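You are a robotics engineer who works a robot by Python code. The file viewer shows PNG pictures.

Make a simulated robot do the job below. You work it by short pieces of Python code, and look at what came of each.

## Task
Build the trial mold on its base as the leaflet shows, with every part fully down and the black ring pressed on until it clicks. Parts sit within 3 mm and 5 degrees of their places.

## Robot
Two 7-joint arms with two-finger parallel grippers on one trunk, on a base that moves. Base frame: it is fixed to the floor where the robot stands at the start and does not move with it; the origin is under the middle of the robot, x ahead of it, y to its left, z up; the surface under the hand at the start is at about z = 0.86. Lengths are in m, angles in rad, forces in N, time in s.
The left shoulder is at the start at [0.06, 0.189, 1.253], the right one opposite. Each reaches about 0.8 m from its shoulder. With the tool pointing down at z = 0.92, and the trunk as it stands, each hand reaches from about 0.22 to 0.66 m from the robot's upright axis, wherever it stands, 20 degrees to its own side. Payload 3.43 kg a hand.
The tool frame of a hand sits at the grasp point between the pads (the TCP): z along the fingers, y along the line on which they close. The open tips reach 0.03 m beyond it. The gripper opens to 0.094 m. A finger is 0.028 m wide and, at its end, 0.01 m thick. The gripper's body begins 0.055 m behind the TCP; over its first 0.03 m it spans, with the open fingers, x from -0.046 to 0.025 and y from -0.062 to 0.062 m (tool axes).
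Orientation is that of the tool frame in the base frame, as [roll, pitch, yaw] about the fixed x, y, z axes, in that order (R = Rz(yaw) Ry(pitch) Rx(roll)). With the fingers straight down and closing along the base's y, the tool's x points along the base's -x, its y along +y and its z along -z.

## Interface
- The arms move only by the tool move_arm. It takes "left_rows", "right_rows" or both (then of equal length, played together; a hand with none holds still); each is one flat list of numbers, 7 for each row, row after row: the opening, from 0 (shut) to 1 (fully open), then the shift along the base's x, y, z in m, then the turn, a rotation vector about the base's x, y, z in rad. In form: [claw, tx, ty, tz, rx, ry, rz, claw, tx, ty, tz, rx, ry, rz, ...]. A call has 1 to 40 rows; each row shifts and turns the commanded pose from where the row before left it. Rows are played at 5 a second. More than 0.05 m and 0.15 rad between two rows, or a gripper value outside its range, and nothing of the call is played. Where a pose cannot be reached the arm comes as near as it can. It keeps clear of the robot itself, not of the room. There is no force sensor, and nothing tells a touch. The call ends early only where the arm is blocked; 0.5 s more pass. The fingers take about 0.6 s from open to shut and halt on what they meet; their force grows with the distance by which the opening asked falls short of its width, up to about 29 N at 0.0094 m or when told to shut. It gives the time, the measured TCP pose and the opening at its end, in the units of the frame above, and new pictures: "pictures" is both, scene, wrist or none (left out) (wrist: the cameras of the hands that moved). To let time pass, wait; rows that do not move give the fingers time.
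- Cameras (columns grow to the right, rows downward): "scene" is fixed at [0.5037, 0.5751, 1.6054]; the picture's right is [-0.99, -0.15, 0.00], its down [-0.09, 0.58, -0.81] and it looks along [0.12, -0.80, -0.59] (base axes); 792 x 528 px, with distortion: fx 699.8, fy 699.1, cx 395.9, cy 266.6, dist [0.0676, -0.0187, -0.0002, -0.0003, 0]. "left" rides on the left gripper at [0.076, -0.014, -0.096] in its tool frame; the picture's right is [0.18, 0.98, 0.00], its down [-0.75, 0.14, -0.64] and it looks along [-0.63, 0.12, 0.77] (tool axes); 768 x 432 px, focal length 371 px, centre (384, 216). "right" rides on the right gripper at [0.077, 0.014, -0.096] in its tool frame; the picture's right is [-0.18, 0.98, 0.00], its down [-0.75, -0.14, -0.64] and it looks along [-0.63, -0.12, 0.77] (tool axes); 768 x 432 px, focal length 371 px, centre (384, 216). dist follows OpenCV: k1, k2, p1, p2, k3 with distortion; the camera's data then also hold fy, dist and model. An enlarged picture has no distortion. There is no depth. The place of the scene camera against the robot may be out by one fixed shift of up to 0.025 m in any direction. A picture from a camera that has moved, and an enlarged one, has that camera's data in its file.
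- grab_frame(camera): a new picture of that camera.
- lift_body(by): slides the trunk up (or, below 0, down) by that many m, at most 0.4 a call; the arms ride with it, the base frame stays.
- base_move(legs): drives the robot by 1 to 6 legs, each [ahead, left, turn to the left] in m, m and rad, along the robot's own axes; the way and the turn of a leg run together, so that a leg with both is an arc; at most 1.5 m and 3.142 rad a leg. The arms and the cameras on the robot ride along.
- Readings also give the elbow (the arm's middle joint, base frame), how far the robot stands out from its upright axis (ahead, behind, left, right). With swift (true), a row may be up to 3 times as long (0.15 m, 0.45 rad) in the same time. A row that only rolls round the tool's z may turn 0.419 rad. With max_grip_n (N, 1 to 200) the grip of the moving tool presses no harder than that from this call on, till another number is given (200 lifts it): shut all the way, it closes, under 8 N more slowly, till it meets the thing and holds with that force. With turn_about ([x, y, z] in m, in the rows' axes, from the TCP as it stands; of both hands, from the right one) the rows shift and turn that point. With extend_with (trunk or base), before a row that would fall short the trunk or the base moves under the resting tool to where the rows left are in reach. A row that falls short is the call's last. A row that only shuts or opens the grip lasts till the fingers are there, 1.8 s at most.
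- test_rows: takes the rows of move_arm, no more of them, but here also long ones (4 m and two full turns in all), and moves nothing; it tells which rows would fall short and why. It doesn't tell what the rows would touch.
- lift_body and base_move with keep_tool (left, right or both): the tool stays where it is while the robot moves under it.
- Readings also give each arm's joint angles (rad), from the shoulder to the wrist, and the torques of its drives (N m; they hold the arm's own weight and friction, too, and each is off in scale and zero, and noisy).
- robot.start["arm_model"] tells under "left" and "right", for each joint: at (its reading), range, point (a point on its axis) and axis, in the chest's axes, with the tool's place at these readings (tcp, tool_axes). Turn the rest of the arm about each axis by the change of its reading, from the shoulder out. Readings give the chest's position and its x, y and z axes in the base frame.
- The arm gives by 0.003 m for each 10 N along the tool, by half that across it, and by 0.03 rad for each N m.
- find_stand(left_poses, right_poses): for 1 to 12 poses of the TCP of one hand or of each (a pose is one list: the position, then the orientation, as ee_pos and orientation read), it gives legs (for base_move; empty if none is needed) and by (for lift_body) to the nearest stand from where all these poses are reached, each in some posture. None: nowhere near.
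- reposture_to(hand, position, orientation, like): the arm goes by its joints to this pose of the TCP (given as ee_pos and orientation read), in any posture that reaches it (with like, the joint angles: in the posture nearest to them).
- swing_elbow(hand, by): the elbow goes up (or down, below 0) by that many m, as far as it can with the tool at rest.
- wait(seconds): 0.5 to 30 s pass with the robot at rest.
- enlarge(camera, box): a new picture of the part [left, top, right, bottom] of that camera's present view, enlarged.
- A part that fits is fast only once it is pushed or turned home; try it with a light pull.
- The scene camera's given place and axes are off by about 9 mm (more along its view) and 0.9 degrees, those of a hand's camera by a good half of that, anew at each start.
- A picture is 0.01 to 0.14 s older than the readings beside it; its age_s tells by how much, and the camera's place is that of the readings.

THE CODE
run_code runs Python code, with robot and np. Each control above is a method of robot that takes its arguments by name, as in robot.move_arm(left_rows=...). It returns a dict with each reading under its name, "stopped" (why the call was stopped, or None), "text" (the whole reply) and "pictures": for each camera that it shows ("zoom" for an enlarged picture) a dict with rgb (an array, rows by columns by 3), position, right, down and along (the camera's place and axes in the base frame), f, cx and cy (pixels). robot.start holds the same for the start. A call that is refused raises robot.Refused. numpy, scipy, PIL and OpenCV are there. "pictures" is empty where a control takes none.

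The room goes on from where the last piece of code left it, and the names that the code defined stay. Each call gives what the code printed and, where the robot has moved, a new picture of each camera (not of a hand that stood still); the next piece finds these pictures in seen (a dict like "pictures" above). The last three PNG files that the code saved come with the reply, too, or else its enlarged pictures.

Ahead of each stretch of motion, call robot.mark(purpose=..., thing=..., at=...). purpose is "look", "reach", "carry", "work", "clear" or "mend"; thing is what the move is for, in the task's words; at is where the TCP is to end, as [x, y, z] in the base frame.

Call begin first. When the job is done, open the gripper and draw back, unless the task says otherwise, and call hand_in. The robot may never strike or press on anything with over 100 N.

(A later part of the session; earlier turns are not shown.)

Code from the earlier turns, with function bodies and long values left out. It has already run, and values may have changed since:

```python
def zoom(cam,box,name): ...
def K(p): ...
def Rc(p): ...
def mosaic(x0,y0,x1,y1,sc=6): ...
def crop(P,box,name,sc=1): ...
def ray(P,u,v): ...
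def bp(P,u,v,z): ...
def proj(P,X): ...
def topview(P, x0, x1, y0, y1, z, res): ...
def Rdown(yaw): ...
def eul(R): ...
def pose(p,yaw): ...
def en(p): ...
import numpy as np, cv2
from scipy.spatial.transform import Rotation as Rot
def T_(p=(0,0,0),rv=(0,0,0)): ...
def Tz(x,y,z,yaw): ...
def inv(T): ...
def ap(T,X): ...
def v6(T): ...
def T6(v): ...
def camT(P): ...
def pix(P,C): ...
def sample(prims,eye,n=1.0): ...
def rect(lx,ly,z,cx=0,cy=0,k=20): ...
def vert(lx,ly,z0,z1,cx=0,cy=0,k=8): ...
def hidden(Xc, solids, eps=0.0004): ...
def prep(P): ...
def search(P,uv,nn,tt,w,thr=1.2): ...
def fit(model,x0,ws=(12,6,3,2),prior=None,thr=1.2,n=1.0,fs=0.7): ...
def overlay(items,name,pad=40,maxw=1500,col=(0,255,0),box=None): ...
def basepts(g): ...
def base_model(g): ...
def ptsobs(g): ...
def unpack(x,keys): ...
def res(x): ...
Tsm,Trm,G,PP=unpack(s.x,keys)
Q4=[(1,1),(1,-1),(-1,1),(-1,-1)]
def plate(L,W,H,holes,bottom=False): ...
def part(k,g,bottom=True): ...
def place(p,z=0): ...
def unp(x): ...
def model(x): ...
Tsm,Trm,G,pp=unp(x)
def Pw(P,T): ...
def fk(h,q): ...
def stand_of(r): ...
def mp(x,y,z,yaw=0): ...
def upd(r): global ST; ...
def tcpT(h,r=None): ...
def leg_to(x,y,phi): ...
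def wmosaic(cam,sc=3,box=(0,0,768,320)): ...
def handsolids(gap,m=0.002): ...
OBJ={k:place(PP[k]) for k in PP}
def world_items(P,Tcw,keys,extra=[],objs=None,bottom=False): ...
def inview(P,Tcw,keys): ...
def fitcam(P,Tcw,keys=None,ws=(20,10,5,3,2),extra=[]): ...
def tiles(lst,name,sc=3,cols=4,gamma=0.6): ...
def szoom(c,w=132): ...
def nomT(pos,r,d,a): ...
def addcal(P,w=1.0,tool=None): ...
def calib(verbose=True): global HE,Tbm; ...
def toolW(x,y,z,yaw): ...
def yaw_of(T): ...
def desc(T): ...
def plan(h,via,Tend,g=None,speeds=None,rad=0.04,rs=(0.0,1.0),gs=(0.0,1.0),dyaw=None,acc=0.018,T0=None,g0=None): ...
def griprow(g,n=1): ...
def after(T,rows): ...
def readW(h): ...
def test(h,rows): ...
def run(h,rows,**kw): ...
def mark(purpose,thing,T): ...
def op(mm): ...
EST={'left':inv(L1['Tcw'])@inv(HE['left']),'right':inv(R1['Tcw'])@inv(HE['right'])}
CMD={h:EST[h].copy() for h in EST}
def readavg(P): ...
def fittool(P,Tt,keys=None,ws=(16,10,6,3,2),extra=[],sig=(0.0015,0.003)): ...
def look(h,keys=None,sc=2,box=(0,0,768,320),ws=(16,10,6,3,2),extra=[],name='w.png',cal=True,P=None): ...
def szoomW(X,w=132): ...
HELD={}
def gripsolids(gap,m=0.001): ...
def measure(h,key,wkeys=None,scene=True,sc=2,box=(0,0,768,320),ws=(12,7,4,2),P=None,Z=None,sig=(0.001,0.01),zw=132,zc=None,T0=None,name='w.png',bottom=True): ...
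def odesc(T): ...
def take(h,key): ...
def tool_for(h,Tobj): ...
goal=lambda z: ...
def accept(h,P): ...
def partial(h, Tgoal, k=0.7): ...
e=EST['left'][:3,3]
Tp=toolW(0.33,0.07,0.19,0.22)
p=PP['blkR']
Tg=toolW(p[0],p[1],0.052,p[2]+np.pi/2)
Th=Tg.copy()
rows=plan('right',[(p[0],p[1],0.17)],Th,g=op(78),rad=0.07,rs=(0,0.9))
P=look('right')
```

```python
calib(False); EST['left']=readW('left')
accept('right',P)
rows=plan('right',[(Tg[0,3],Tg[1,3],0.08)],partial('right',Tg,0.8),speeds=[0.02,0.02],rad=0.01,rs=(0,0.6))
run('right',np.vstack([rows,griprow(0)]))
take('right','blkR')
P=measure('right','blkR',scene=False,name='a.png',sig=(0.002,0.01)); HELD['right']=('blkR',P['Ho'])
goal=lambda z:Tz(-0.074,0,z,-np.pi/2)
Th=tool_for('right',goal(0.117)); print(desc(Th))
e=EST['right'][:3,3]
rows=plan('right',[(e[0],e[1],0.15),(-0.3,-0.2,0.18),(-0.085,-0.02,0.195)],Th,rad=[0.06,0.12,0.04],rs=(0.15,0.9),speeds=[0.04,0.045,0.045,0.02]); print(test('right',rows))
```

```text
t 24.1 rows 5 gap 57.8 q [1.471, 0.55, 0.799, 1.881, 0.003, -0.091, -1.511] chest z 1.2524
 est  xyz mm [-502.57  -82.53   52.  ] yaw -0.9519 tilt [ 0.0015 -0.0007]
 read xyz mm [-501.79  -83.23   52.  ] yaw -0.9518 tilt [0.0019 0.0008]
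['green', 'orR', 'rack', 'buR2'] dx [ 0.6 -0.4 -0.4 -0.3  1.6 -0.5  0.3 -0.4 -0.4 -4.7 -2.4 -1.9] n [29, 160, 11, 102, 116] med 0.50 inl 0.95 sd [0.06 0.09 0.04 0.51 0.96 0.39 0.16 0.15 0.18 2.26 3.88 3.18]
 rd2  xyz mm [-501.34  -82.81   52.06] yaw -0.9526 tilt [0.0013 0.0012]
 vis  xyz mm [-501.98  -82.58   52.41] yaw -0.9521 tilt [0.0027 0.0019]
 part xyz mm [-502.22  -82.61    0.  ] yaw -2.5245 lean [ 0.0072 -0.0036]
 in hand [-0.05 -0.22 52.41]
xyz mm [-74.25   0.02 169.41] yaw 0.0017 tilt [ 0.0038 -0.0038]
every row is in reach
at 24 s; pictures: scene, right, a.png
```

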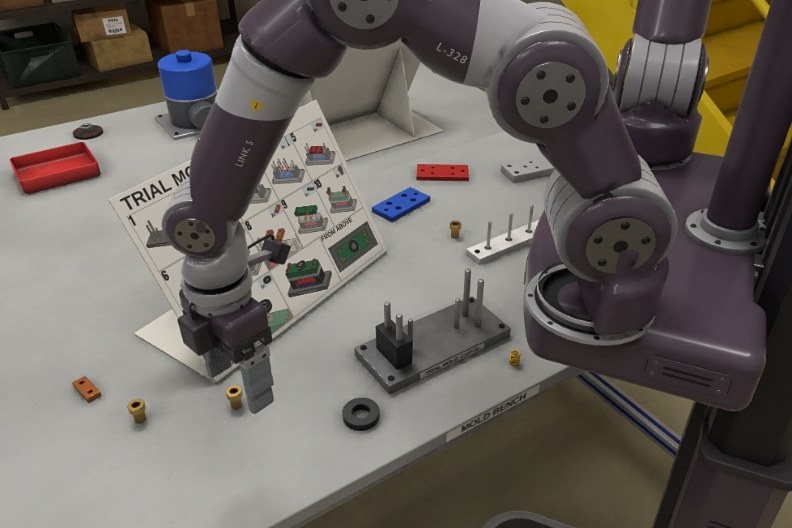

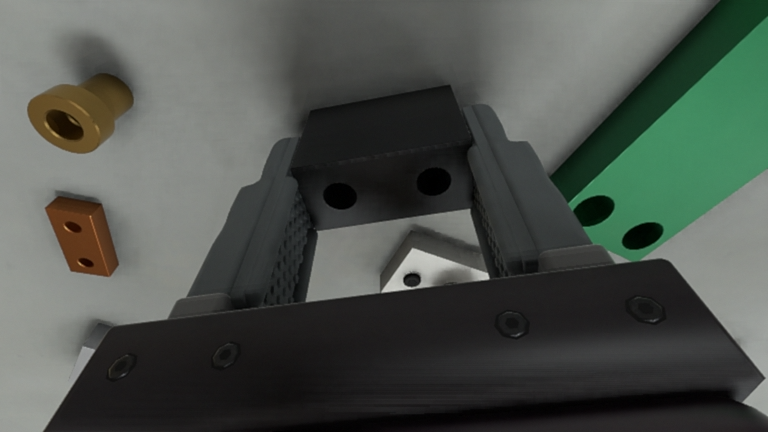

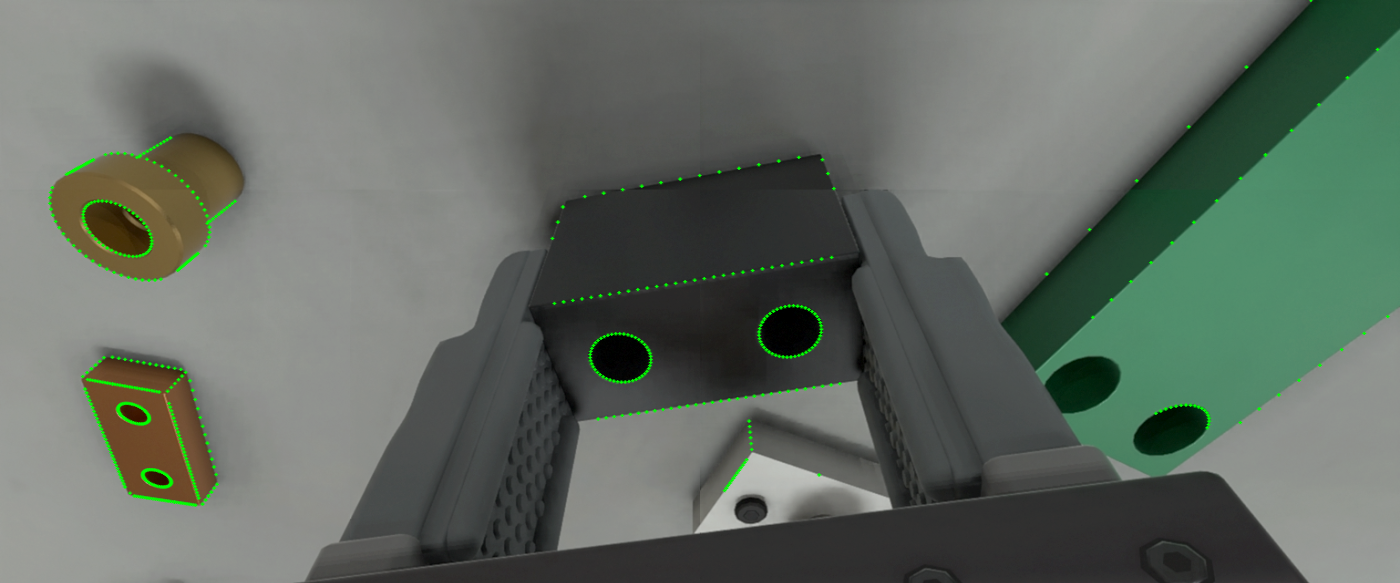

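```python
def upright(V,Ho):
    T=V@Ho; H=ap(T,[0,0,0.02]); y=np.arctan2(T[1,0],T[0,0]); return inv(V)@Tz(H[0],H[1],H[2]-0.02,y)
HELD['right']=('blkR',upright(P['V'],P['Ho']))
Th=tool_for('right',goal(0.117)); print(desc(Th))
rows=plan('right',[(e[0],e[1],0.15),(-0.3,-0.2,0.18),(-0.085,-0.02,0.195)],Th,rad=[0.06,0.12,0.04],rs=(0.15,0.9),speeds=[0.04,0.045,0.045,0.02])
mark('carry','black spacer block',tool_for('right',goal(0.018)))
run('right',rows)
P=measure('right','blkR',zc=(-0.074,0,0.11),sig=(0.0005,0.003)); print('cmd',desc(CMD['right']))
```

```text
xyz mm [-74.02   0.14 169.41] yaw 0.0017 tilt [0.     0.0033]
t 28.2 rows 16 gap 57.8 q [-0.668, 0.201, 0.597, 2.189, -0.014, 0.154, -0.305] chest z 1.2554
 est  xyz mm [-74.02   0.14 169.41] yaw 0.0017 tilt [0.     0.0033]
 read xyz mm [-68.18   1.19 170.9 ] yaw 0.0004 tilt [-0.0016  0.001 ]
['ring', 'base', 'blkL'] dx [-0.3  0.3 -0.6  0.5  2.6 -0.9 -0.1  0.   0.2  0.2  0.3  1. ] n [4, 219, 104, 116, 72] med 0.36 inl 0.96 sd [0.11 0.11 0.15 0.85 0.86 0.41 0.08 0.08 0.09 1.47 1.74 1.56]
 rd2  xyz mm [-69.01   1.35 170.33] yaw -0.0002 tilt [-0.0018  0.0016]
 vis  xyz mm [-68.69   1.6  170.93] yaw 0.0007 tilt [-0.0022  0.0042]
 part xyz mm [-68.67   1.43 118.77] yaw -1.5708 lean [0.0007 0.002 ]
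 in hand [-0.23 -0.05 52.17]
cmd xyz mm [-72.03  -1.07 168.28] yaw 0.0029 tilt [-0.0071 -0.0009]
at 28 s; pictures: scene, right, w.png
```

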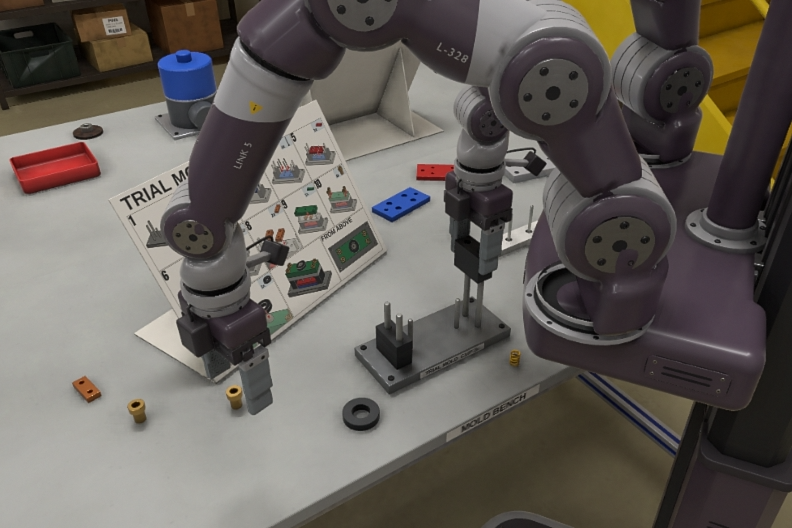

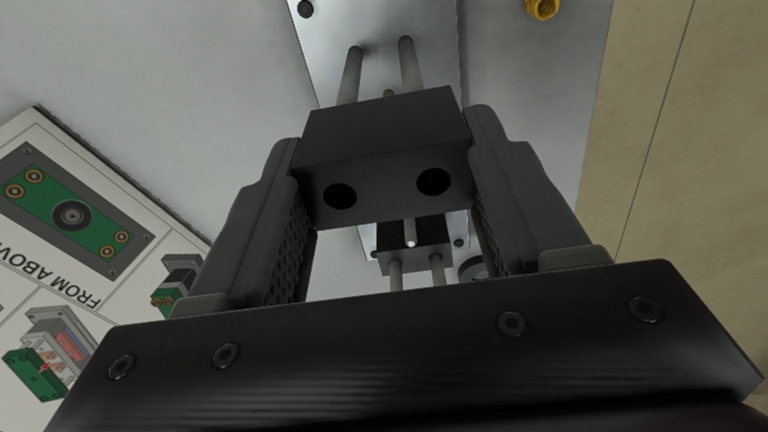

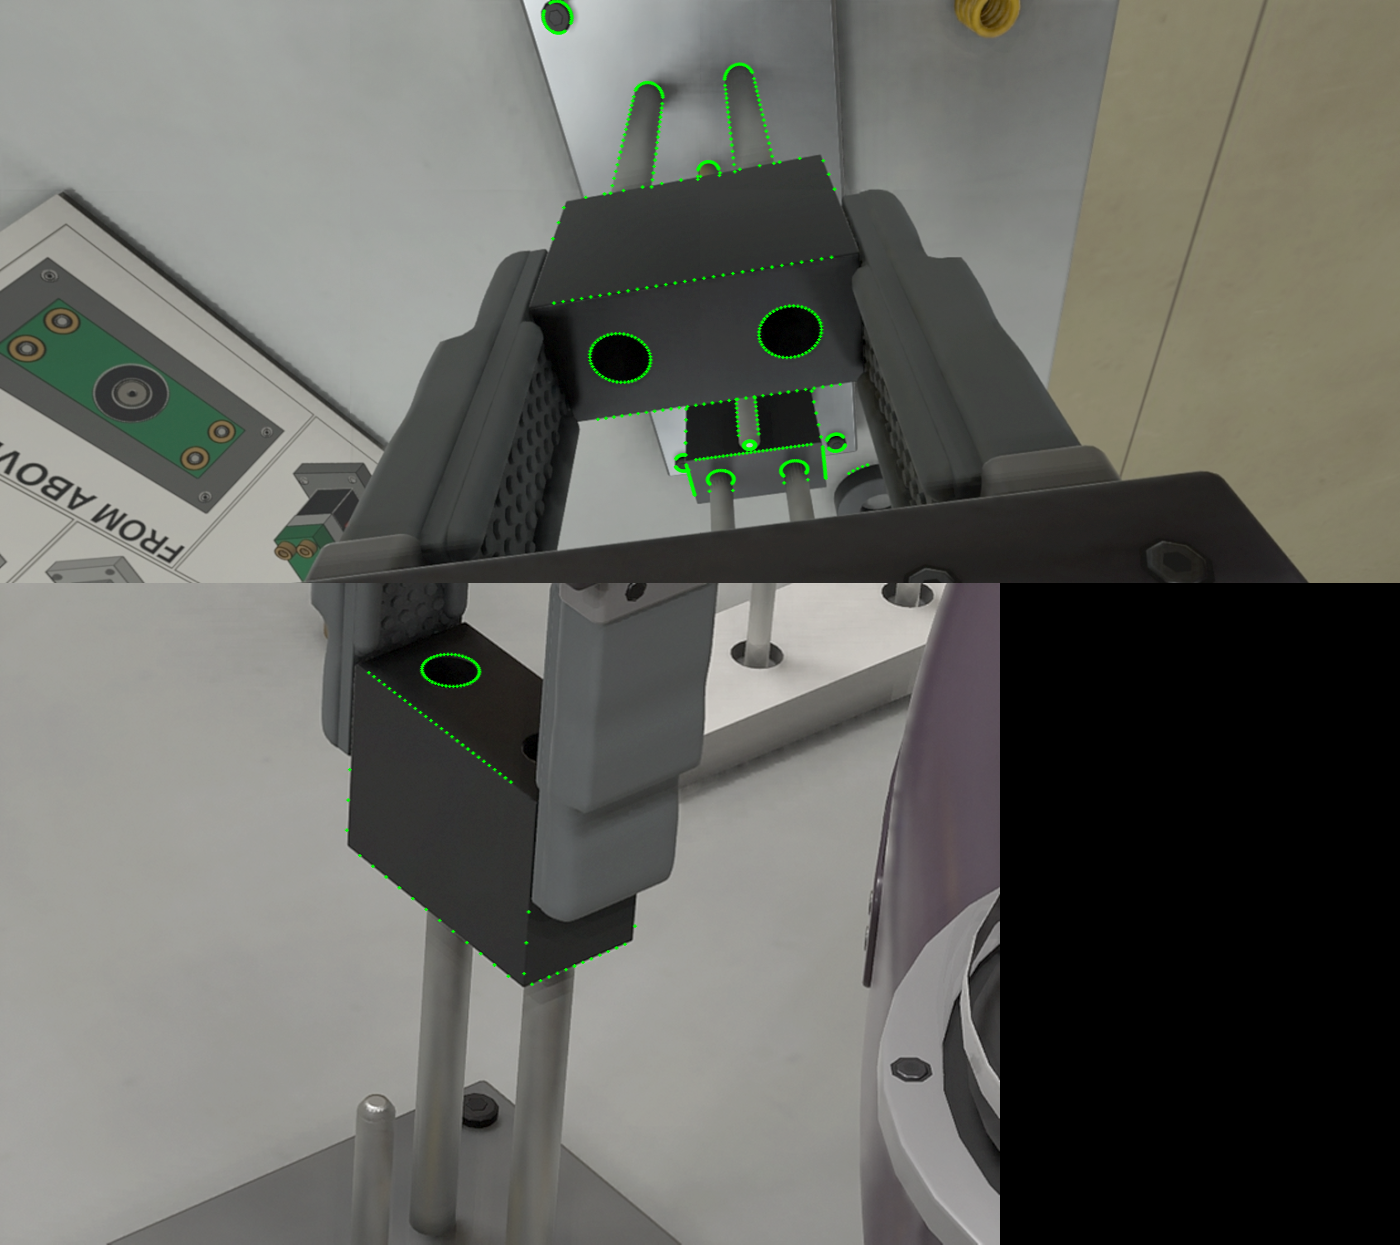

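```python
OFF={'left':[],'right':[]}
def note(h,V):
    C=CMD[h]; d=np.r_[V[:3,3]-C[:3,3],Rot.from_matrix(V[:3,:3]@C[:3,:3].T).as_rotvec()]
    OFF[h].append((V[:3,3].copy(),yaw_of(V),d,np.array(ST[h+'_joint angles']))); print(' off ',(d*1000).round(1))
accept('right',P); addcal(P); note('right',P['V'])
Th=tool_for('right',goal(0.112))
run('right',plan('right',[],Th,speeds=[0.005]))
P=measure('right','blkR',zc=(-0.074,0,0.11),sig=(0.0005,0.003)); note('right',P['V'])
```

```text
off  [ 3.3  2.7  2.7  4.8  5.1 -2.3]
t 28.9 rows 2 gap 57.8 q [-0.654, 0.211, 0.621, 2.196, -0.017, 0.115, -0.318] chest z 1.2553
 est  xyz mm [-74.05   0.07 164.17] yaw 0.0007 tilt [-0.0003  0.0035]
 read xyz mm [-75.65  -0.6  162.4 ] yaw 0.0004 tilt [-0.0016  0.003 ]
['ring', 'base', 'blkL'] dx [-0.9 -0.8 -0.5 -0.2  2.4 -0.5  0.   0.  -0.   1.2  0.2  1.1] n [0, 210, 43, 115, 72] med 0.50 inl 0.94 sd [0.12 0.14 0.16 1.05 0.95 0.54 0.08 0.08 0.1  1.47 1.76 1.62]
 rd2  xyz mm [-76.62   0.79 162.65] yaw 0.0000 tilt [-0.0013  0.0037]
 vis  xyz mm [-75.73  -0.01 163.11] yaw 0.0005 tilt [-0.001  0.006]
 part xyz mm [-75.78  -0.13 110.93] yaw -1.5698 lean [0.0013 0.0006]
 in hand [-0.27 -0.07 52.17]
 off  [ 1.7  2.6  1.6  4.1  7.6 -2.4]
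at 29 s; pictures: scene, right, w.png
```

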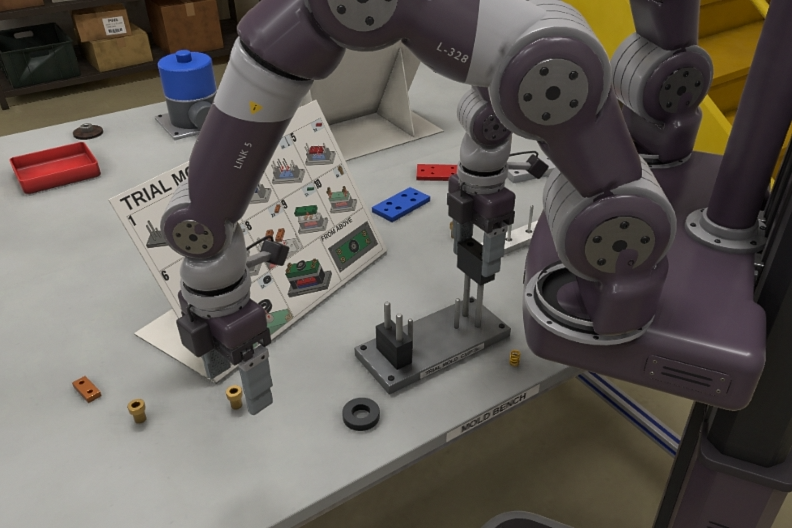

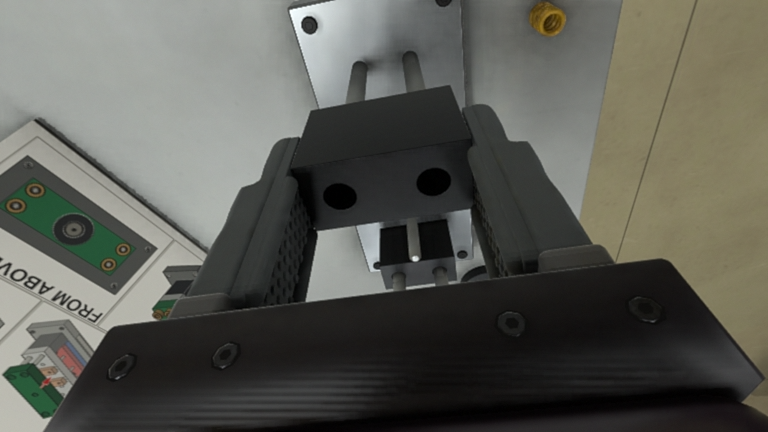

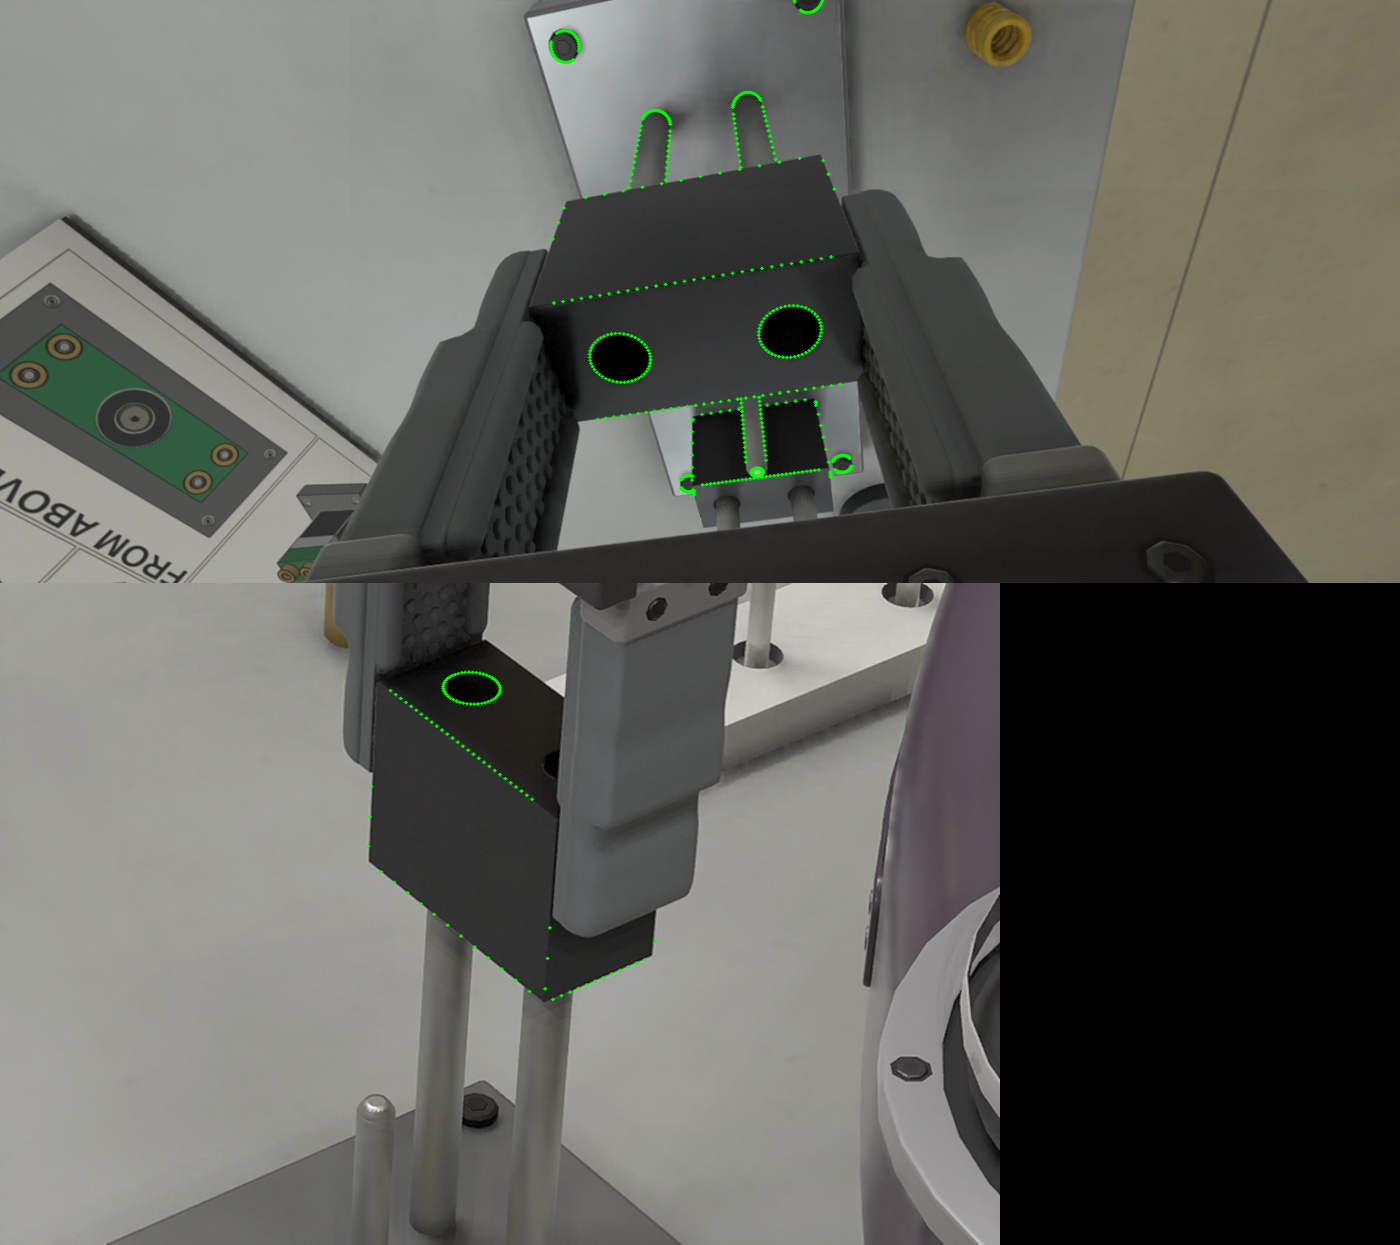

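```python
accept('right',P); addcal(P)
Th=partial('right',tool_for('right',goal(0.100)),0.65); e=Th[:3,3]
run('right',plan('right',[(e[0],e[1],EST['right'][2,3]-0.0012)],Th,speeds=[0.002,0.004],rad=0.0005))
P=measure('right','blkR',zc=(-0.074,0,0.10),sig=(0.0005,0.003)); note('right',P['V'])
```

```text
t 30.2 rows 4 gap 57.8 q [-0.653, 0.243, 0.642, 2.176, -0.017, 0.077, -0.319] chest z 1.2554
 est  xyz mm [-74.62   0.05 152.17] yaw -0.0001 tilt [-0.0006  0.0052]
 read xyz mm [-74.53  -1.46 152.3 ] yaw -0.0016 tilt [-0.0016 -0.002 ]
['ring', 'base', 'blkL'] dx [-0.6  0.4 -0.2  0.3  3.8 -1.4 -0.  -0.2  0.5  2.7 -0.1  0.4] n [0, 157, 15, 116, 72] med 0.45 inl 0.91 sd [0.12 0.15 0.2  1.22 1.04 0.61 0.09 0.09 0.11 1.49 1.89 1.58]
 rd2  xyz mm [-74.97  -0.84 151.74] yaw -0.0024 tilt [-0.0018 -0.0012]
 vis  xyz mm [-74.36  -0.4  151.97] yaw -0.0010 tilt [-0.0021  0.0025]
 part xyz mm [-74.42  -0.53 100.27] yaw -1.5709 lean [-0.0049  0.0018]
 in hand [-0.07 -0.02 51.69]
 off  [ 1.9  2.1  1.4  2.6  5.  -3.2]
at 30 s; pictures: scene, right, w.png
```

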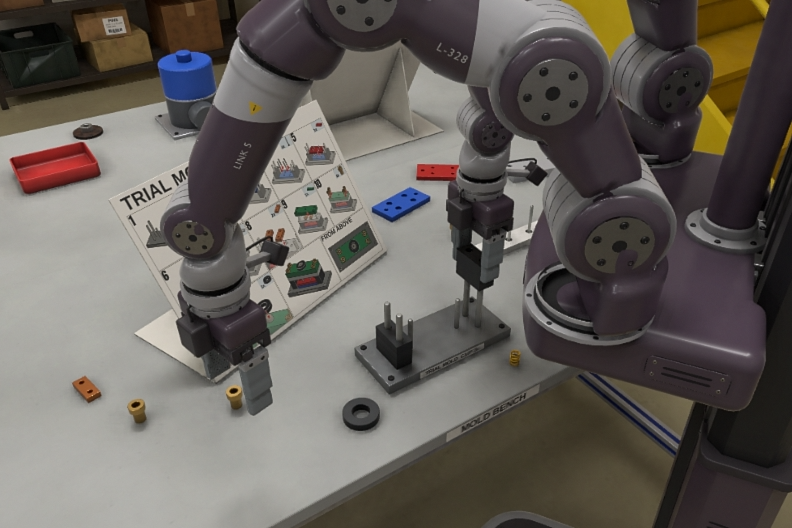

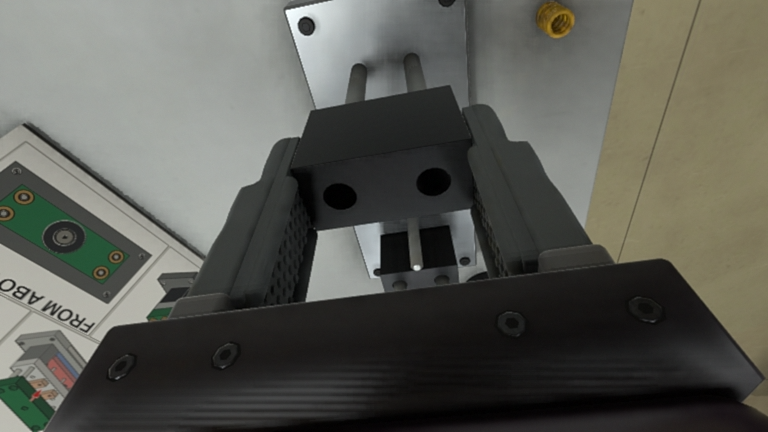

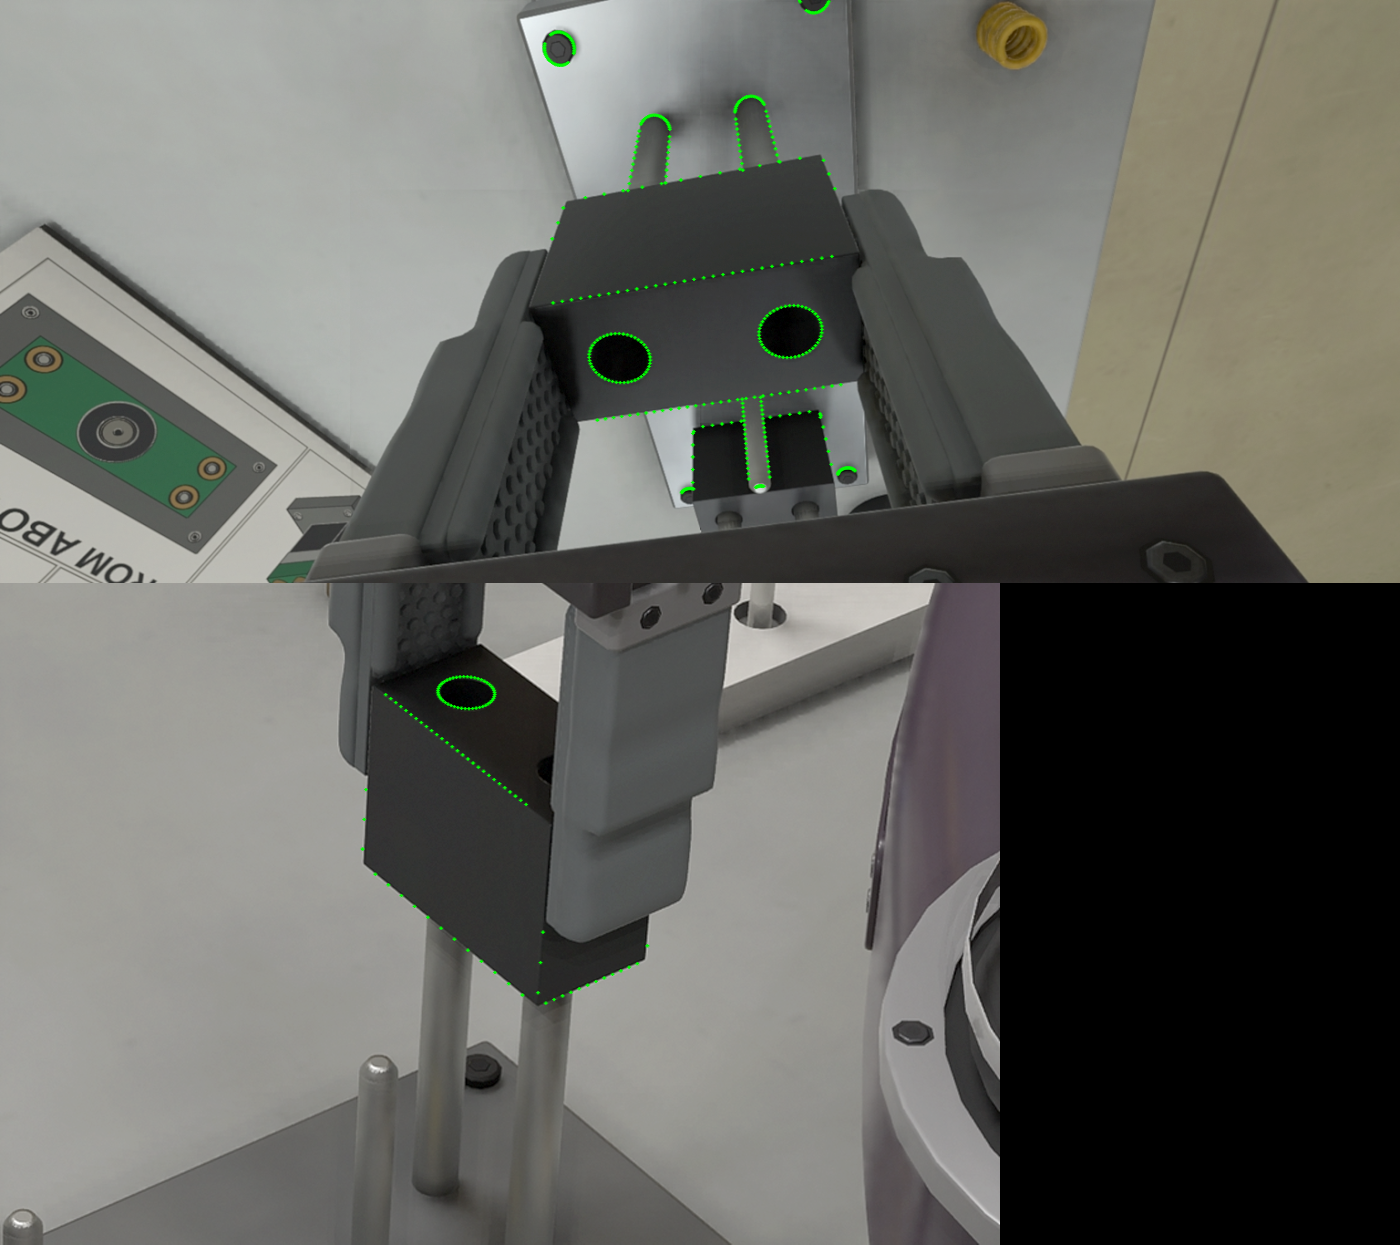

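```python
accept('right',P)
Th=partial('right',tool_for('right',goal(0.0178)),0.8)
run('right',plan('right',[],Th,speeds=[0.012],acc=0.005))
P=measure('right','blkR',zc=(-0.074,0,0.05),sig=(0.0005,0.003)); note('right',P['V'])
```

```text
t 32.3 rows 9 gap 57.8 q [-0.654, 0.464, 0.831, 1.951, 0.007, -0.108, -0.34] chest z 1.2554
 est  xyz mm [-73.82  -0.05  69.49] yaw -0.0009 tilt [-0.0007  0.0064]
 read xyz mm [-75.38  -0.3   69.1 ] yaw -0.0016 tilt [-0.0016  0.    ]
['base', 'blkL'] dx [-1.4 -0.2 -0.2 -0.7  1.  -1.3 -0.2  0.1 -0.3 -1.6 -0.4  1.1] n [95, 0, 90, 49] med 0.53 inl 0.76 sd [0.09 0.04 0.17 1.16 1.88 1.02 0.09 0.09 0.14 1.54 2.03 1.71]
 rd2  xyz mm [-76.04   0.27  69.98] yaw -0.0013 tilt [-0.0011 -0.0002]
 vis  xyz mm [-74.64   0.11  70.15] yaw 0.0000 tilt [-0.0005  0.0008]
 part xyz mm [-74.52   0.24  18.18] yaw -1.5689 lean [-0.005   0.0005]
 in hand [-0.16  0.15 51.97]
 off  [ 1.1  2.3  2.   2.8 -0.6 -2.3]
at 32 s; pictures: scene, right, w.png
```

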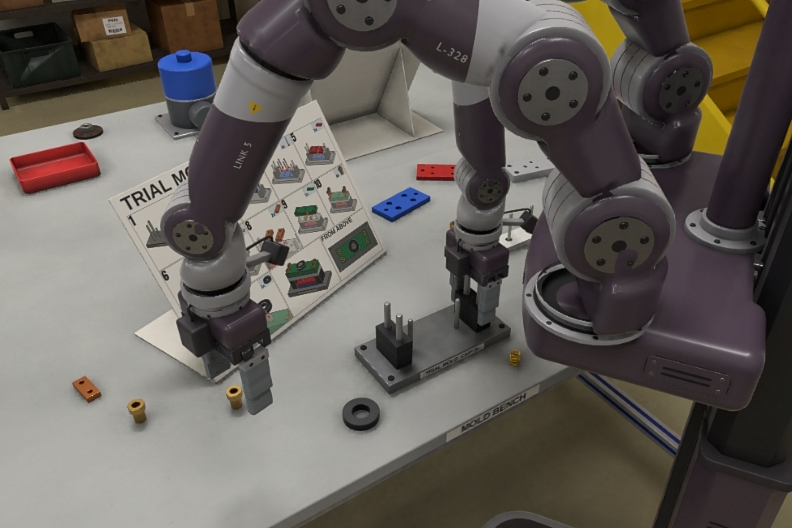

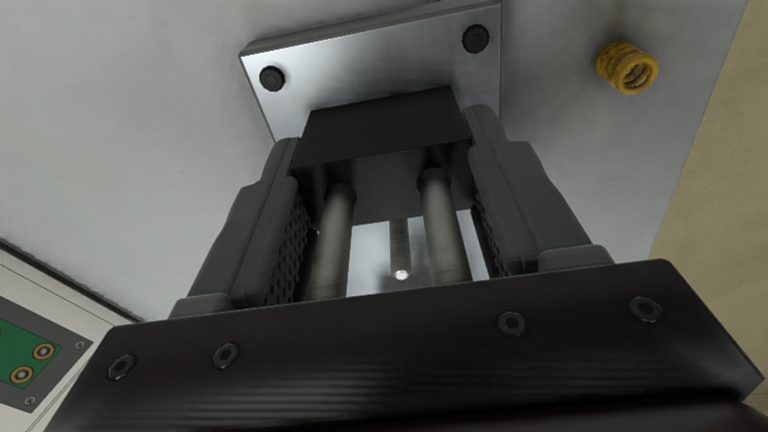

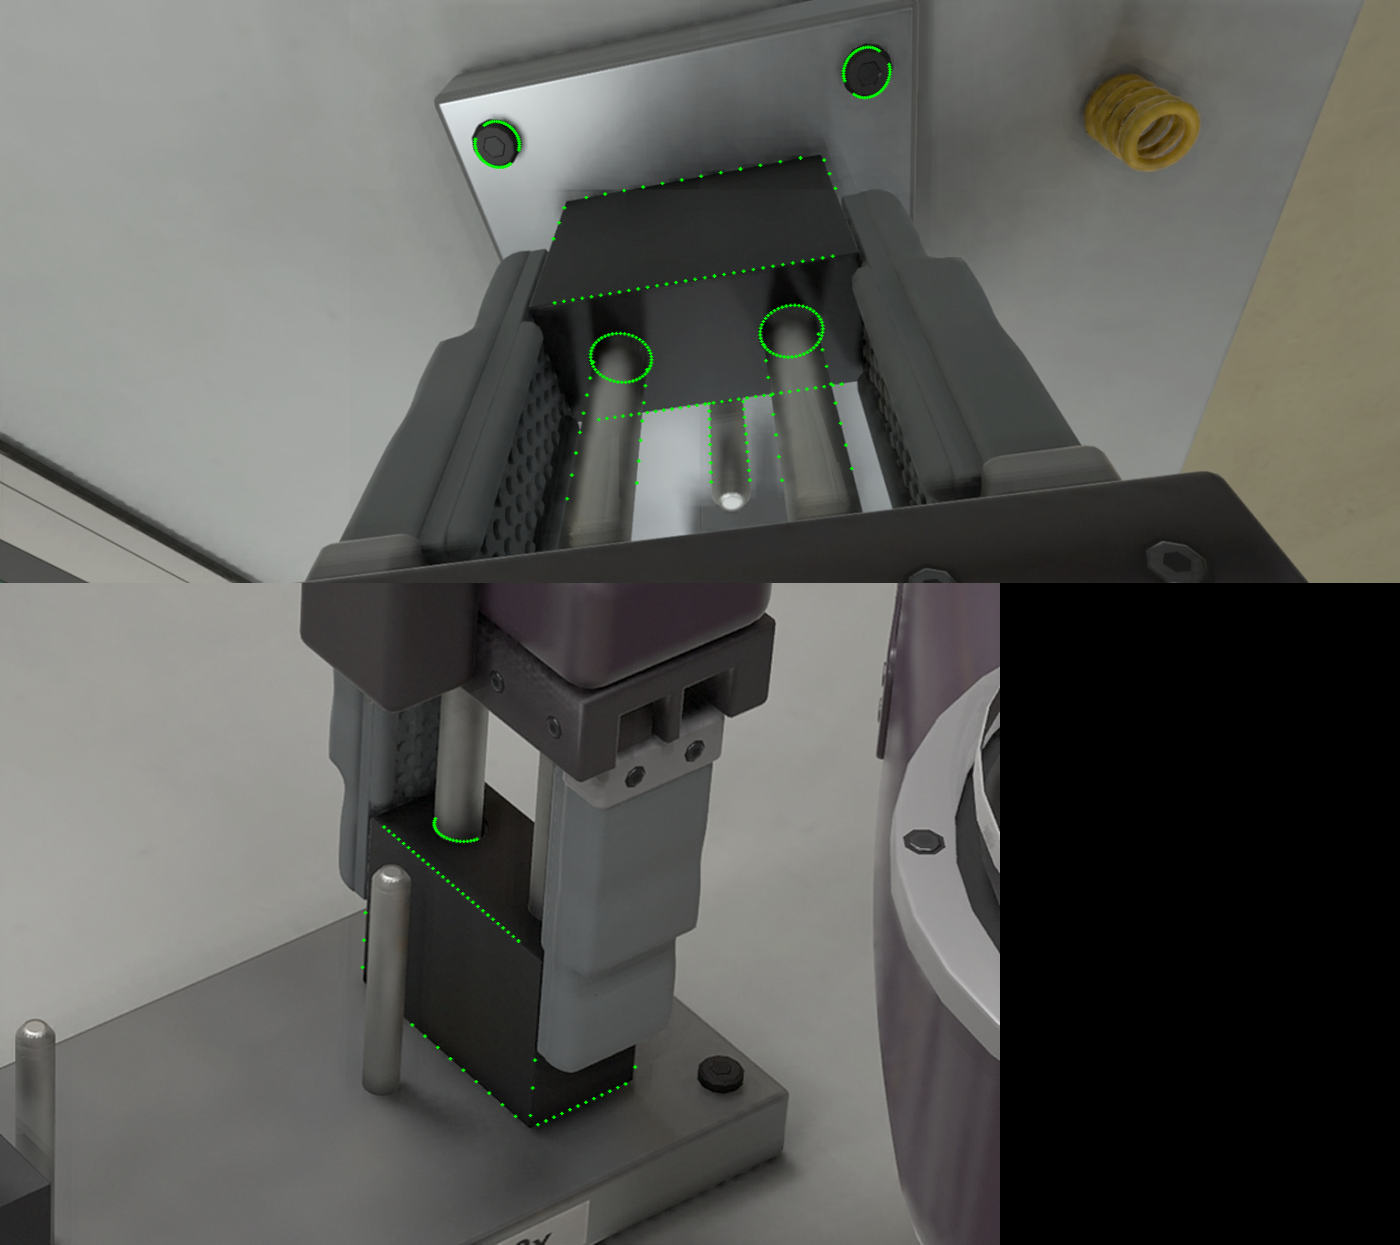

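```python
OFF['right'].insert(0,(np.array([-.504,-.082,.096]),-0.95,np.array([-2,1.2,1.1,7.5,-3.4,-1.3])/1000,None))
def predoff(h,T):
    if not OFF[h]: return np.zeros(6)
    w=np.array([ (0.5+0.5*(i+1)/len(OFF[h]))/(np.sum((o[0]-T[:3,3])**2)+0.04**2+(0.1*(o[1]-yaw_of(T)))**2)**1.5 for i,o in enumerate(OFF[h])])
    return (w[:,None]*np.array([o[2] for o in OFF[h]])).sum(0)/w.sum()
def rebase(h,T):
    d=predoff(h,T); E=CMD[h].copy(); E[:3,3]+=d[:3]; E[:3,:3]=Rot.from_rotvec(d[3:]).as_matrix()@E[:3,:3]; return E
def leave_and_reach(h,thing_old,thing,gopen,zup,via,Th,Tg,g,rad=0.05,rs=(0.2,0.92),gs=(0.25,0.8),dyaw=None,sp0=0.035):
    # let go, rise straight, and flow on to the next grasp
    mark('clear',thing_old,toolW(*EST[h][:2,3],zup,0)); 
    E0=EST[h].copy(); E=rebase(h,Th); e=E0[:3,3]; sh=E[:3,3]-e
    # the first stretch stays vertical; the change of offset is absorbed later
    Te=Th.copy(); Te[:3,3]-=sh; Te[:3,:3]=E0[:3,:3]@E[:3,:3].T@Th[:3,:3] if False else Rot.from_matrix(E0[:3,:3]@E[:3,:3].T).as_matrix()@Th[:3,:3]
    v=[(e[0],e[1],zup)]+via
    rows=plan(h,v,Te,g=g,g0=gopen,rad=rad,rs=rs,gs=gs,dyaw=dyaw,speeds=[sp0]+[0.045]*(len(v)-1)+[0.022])
    tx=test(h,rows); print(tx); assert tx.startswith('every row')
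    run(h,griprow(gopen)); mark('reach',thing,Tg); run(h,rows); EST[h]=Th.copy()
OBJ['blkR']=goal(0.018); HELD.pop('right')
p=PP['blue']; Tg=toolW(p[0],p[1],0.0325,p[2]); Th=Tg.copy(); Th[2,3]=0.075
leave_and_reach('right','black spacer block','blue plate',op(72),0.185,[(-0.185,-0.22,0.17),(p[0],p[1],0.13)],Th,Tg,op(78),rad=[0.03,0.1,0.06])
P=look('right'); note('right',P['V'])
```

```text
every row is in reach
t 32.8 rows 1 gap 71.7 q [-0.656, 0.468, 0.829, 1.951, 0.014, -0.106, -0.349] chest z 1.2554
 est  xyz mm [-73.82  -0.05  69.49] yaw -0.0009 tilt [-0.0007  0.0064]
 read xyz mm [-76.66  -0.24  70.6 ] yaw 0.0044 tilt [-0.0006  0.002 ]
t 36.6 rows 16 gap 77.6 q [0.351, 0.995, 0.323, 1.253, 0.0, 0.567, -1.564] chest z 1.2587
 est  xyz mm [-190.24 -381.81   74.59] yaw 0.2223 tilt [-0.0013  0.002 ]
 read xyz mm [-193.73 -381.68   76.2 ] yaw 0.2254 tilt [-0.0028  0.0004]
['blue', 'buR1'] dx [-0.8 -0.2  0.3 -4.4  0.9  0.8] n 312 med 0.21 inl 0.98 sd [0.08 0.07 0.11 0.87 1.33 0.39]
 rd2  xyz mm [-194.74 -381.51   76.14] yaw 0.2234 tilt [-0.0027  0.0009]
 vis  xyz mm [-193.89 -381.55   75.85] yaw 0.2226 tilt [0.0014 0.0028]
 off  [-1.7  2.4  2.6  4.1  6.2 -2.9]
at 37 s; pictures: scene, right, w.png
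```

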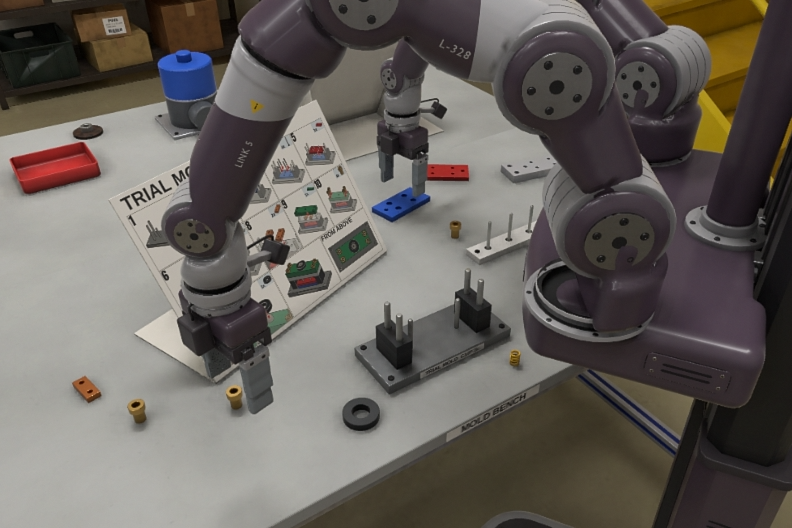

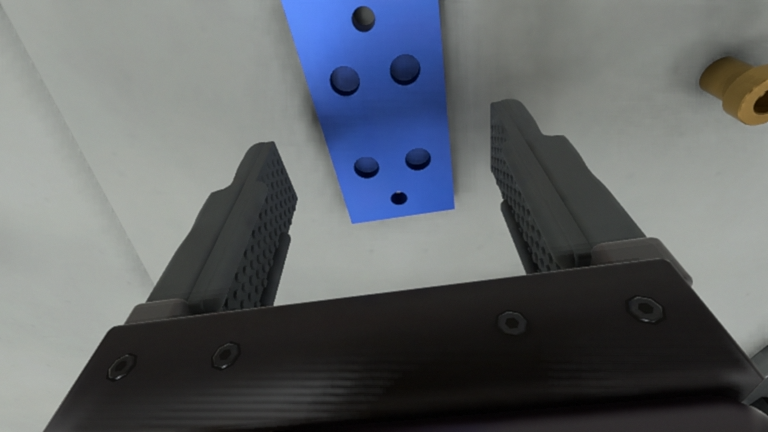

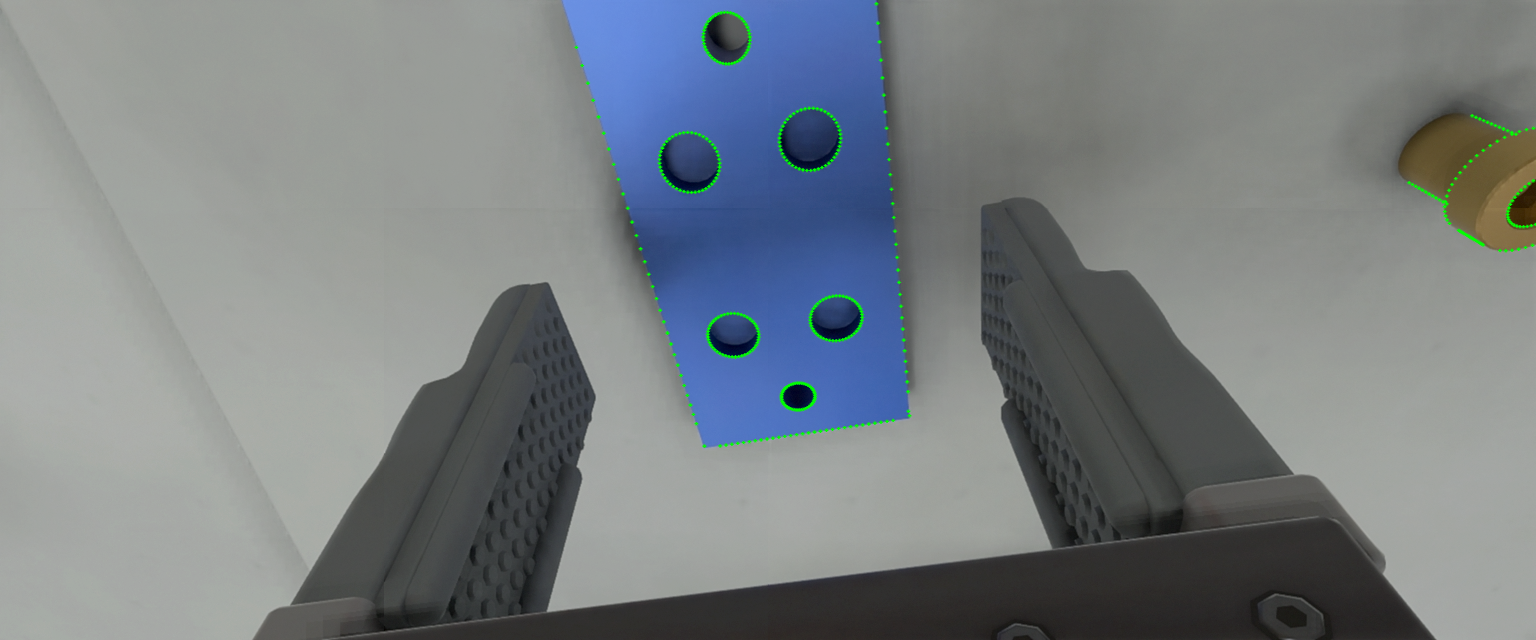

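```python
Pb=P
def model(x):
    T=Pb['Tcw']@OBJ['blue']; return [(Pb,T,[('c',a*G['ex'],b*G['ey'],x[0],x[1],'far') for a,b in Q4],[])]
x,info=fit(model,[0.006,0.0064],ws=(6,3,2)); print('pocket floor z, r',x,info['med'])
def grip(h,key,Tg,P,k=0.8,sp=0.015,g=0.0,**kw):
    accept(h,P); Te=partial(h,Tg,k); e=Te[:3,3]; z0=EST[h][2,3]
    rows=plan(h,[(e[0],e[1],z0-0.3*(z0-e[2]))],Te,speeds=[sp,sp],rad=0.008,rs=(0,0.6),acc=0.008)
    run(h,np.vstack([rows,griprow(g)]),**kw); EST[h]=Tg.copy(); take(h,key)
grip('right','blue',Tg,P)
P=measure('right','blue',name='w.png',sig=(0.002,0.01),zc=OBJ['base'][:3,3]*0+Tg[:3,3]*[1,1,0.5])
```

```text
pocket floor z, r [0.0062 0.0064] 0.2044429931913944
t 39.4 rows 6 gap 57.7 q [0.342, 1.121, 0.325, 1.164, -0.002, 0.527, -1.555] chest z 1.2587
 est  xyz mm [-191.36 -381.66   32.5 ] yaw 0.2230 tilt [0.0003 0.0006]
 read xyz mm [-190.16 -382.03   31.4 ] yaw 0.2254 tilt [-0.0039  0.0011]
[] dx [-0.1 -0.6  1.3 -0.9  0.5  0.8  0.3  0.   1.6  2.5 -2.1 -0.7] n [226, 183] med 0.20 inl 1.00 sd [0.78 0.77 0.67 2.33 1.76 1.73 0.05 0.03 0.07 2.27 1.32 0.59]
 rd2  xyz mm [-191.05 -381.27   31.79] yaw 0.2246 tilt [-0.0038  0.0013]
 vis  xyz mm [-190.84 -381.82   30.5 ] yaw 0.2237 tilt [-0.003  0.002]
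 part xyz mm [-190.61 -381.84   -0.42] yaw 0.2230 lean [0.0005 0.0002]
 in hand [-0.31  0.01 30.92]
at 39 s; pictures: scene, right, w.png
```

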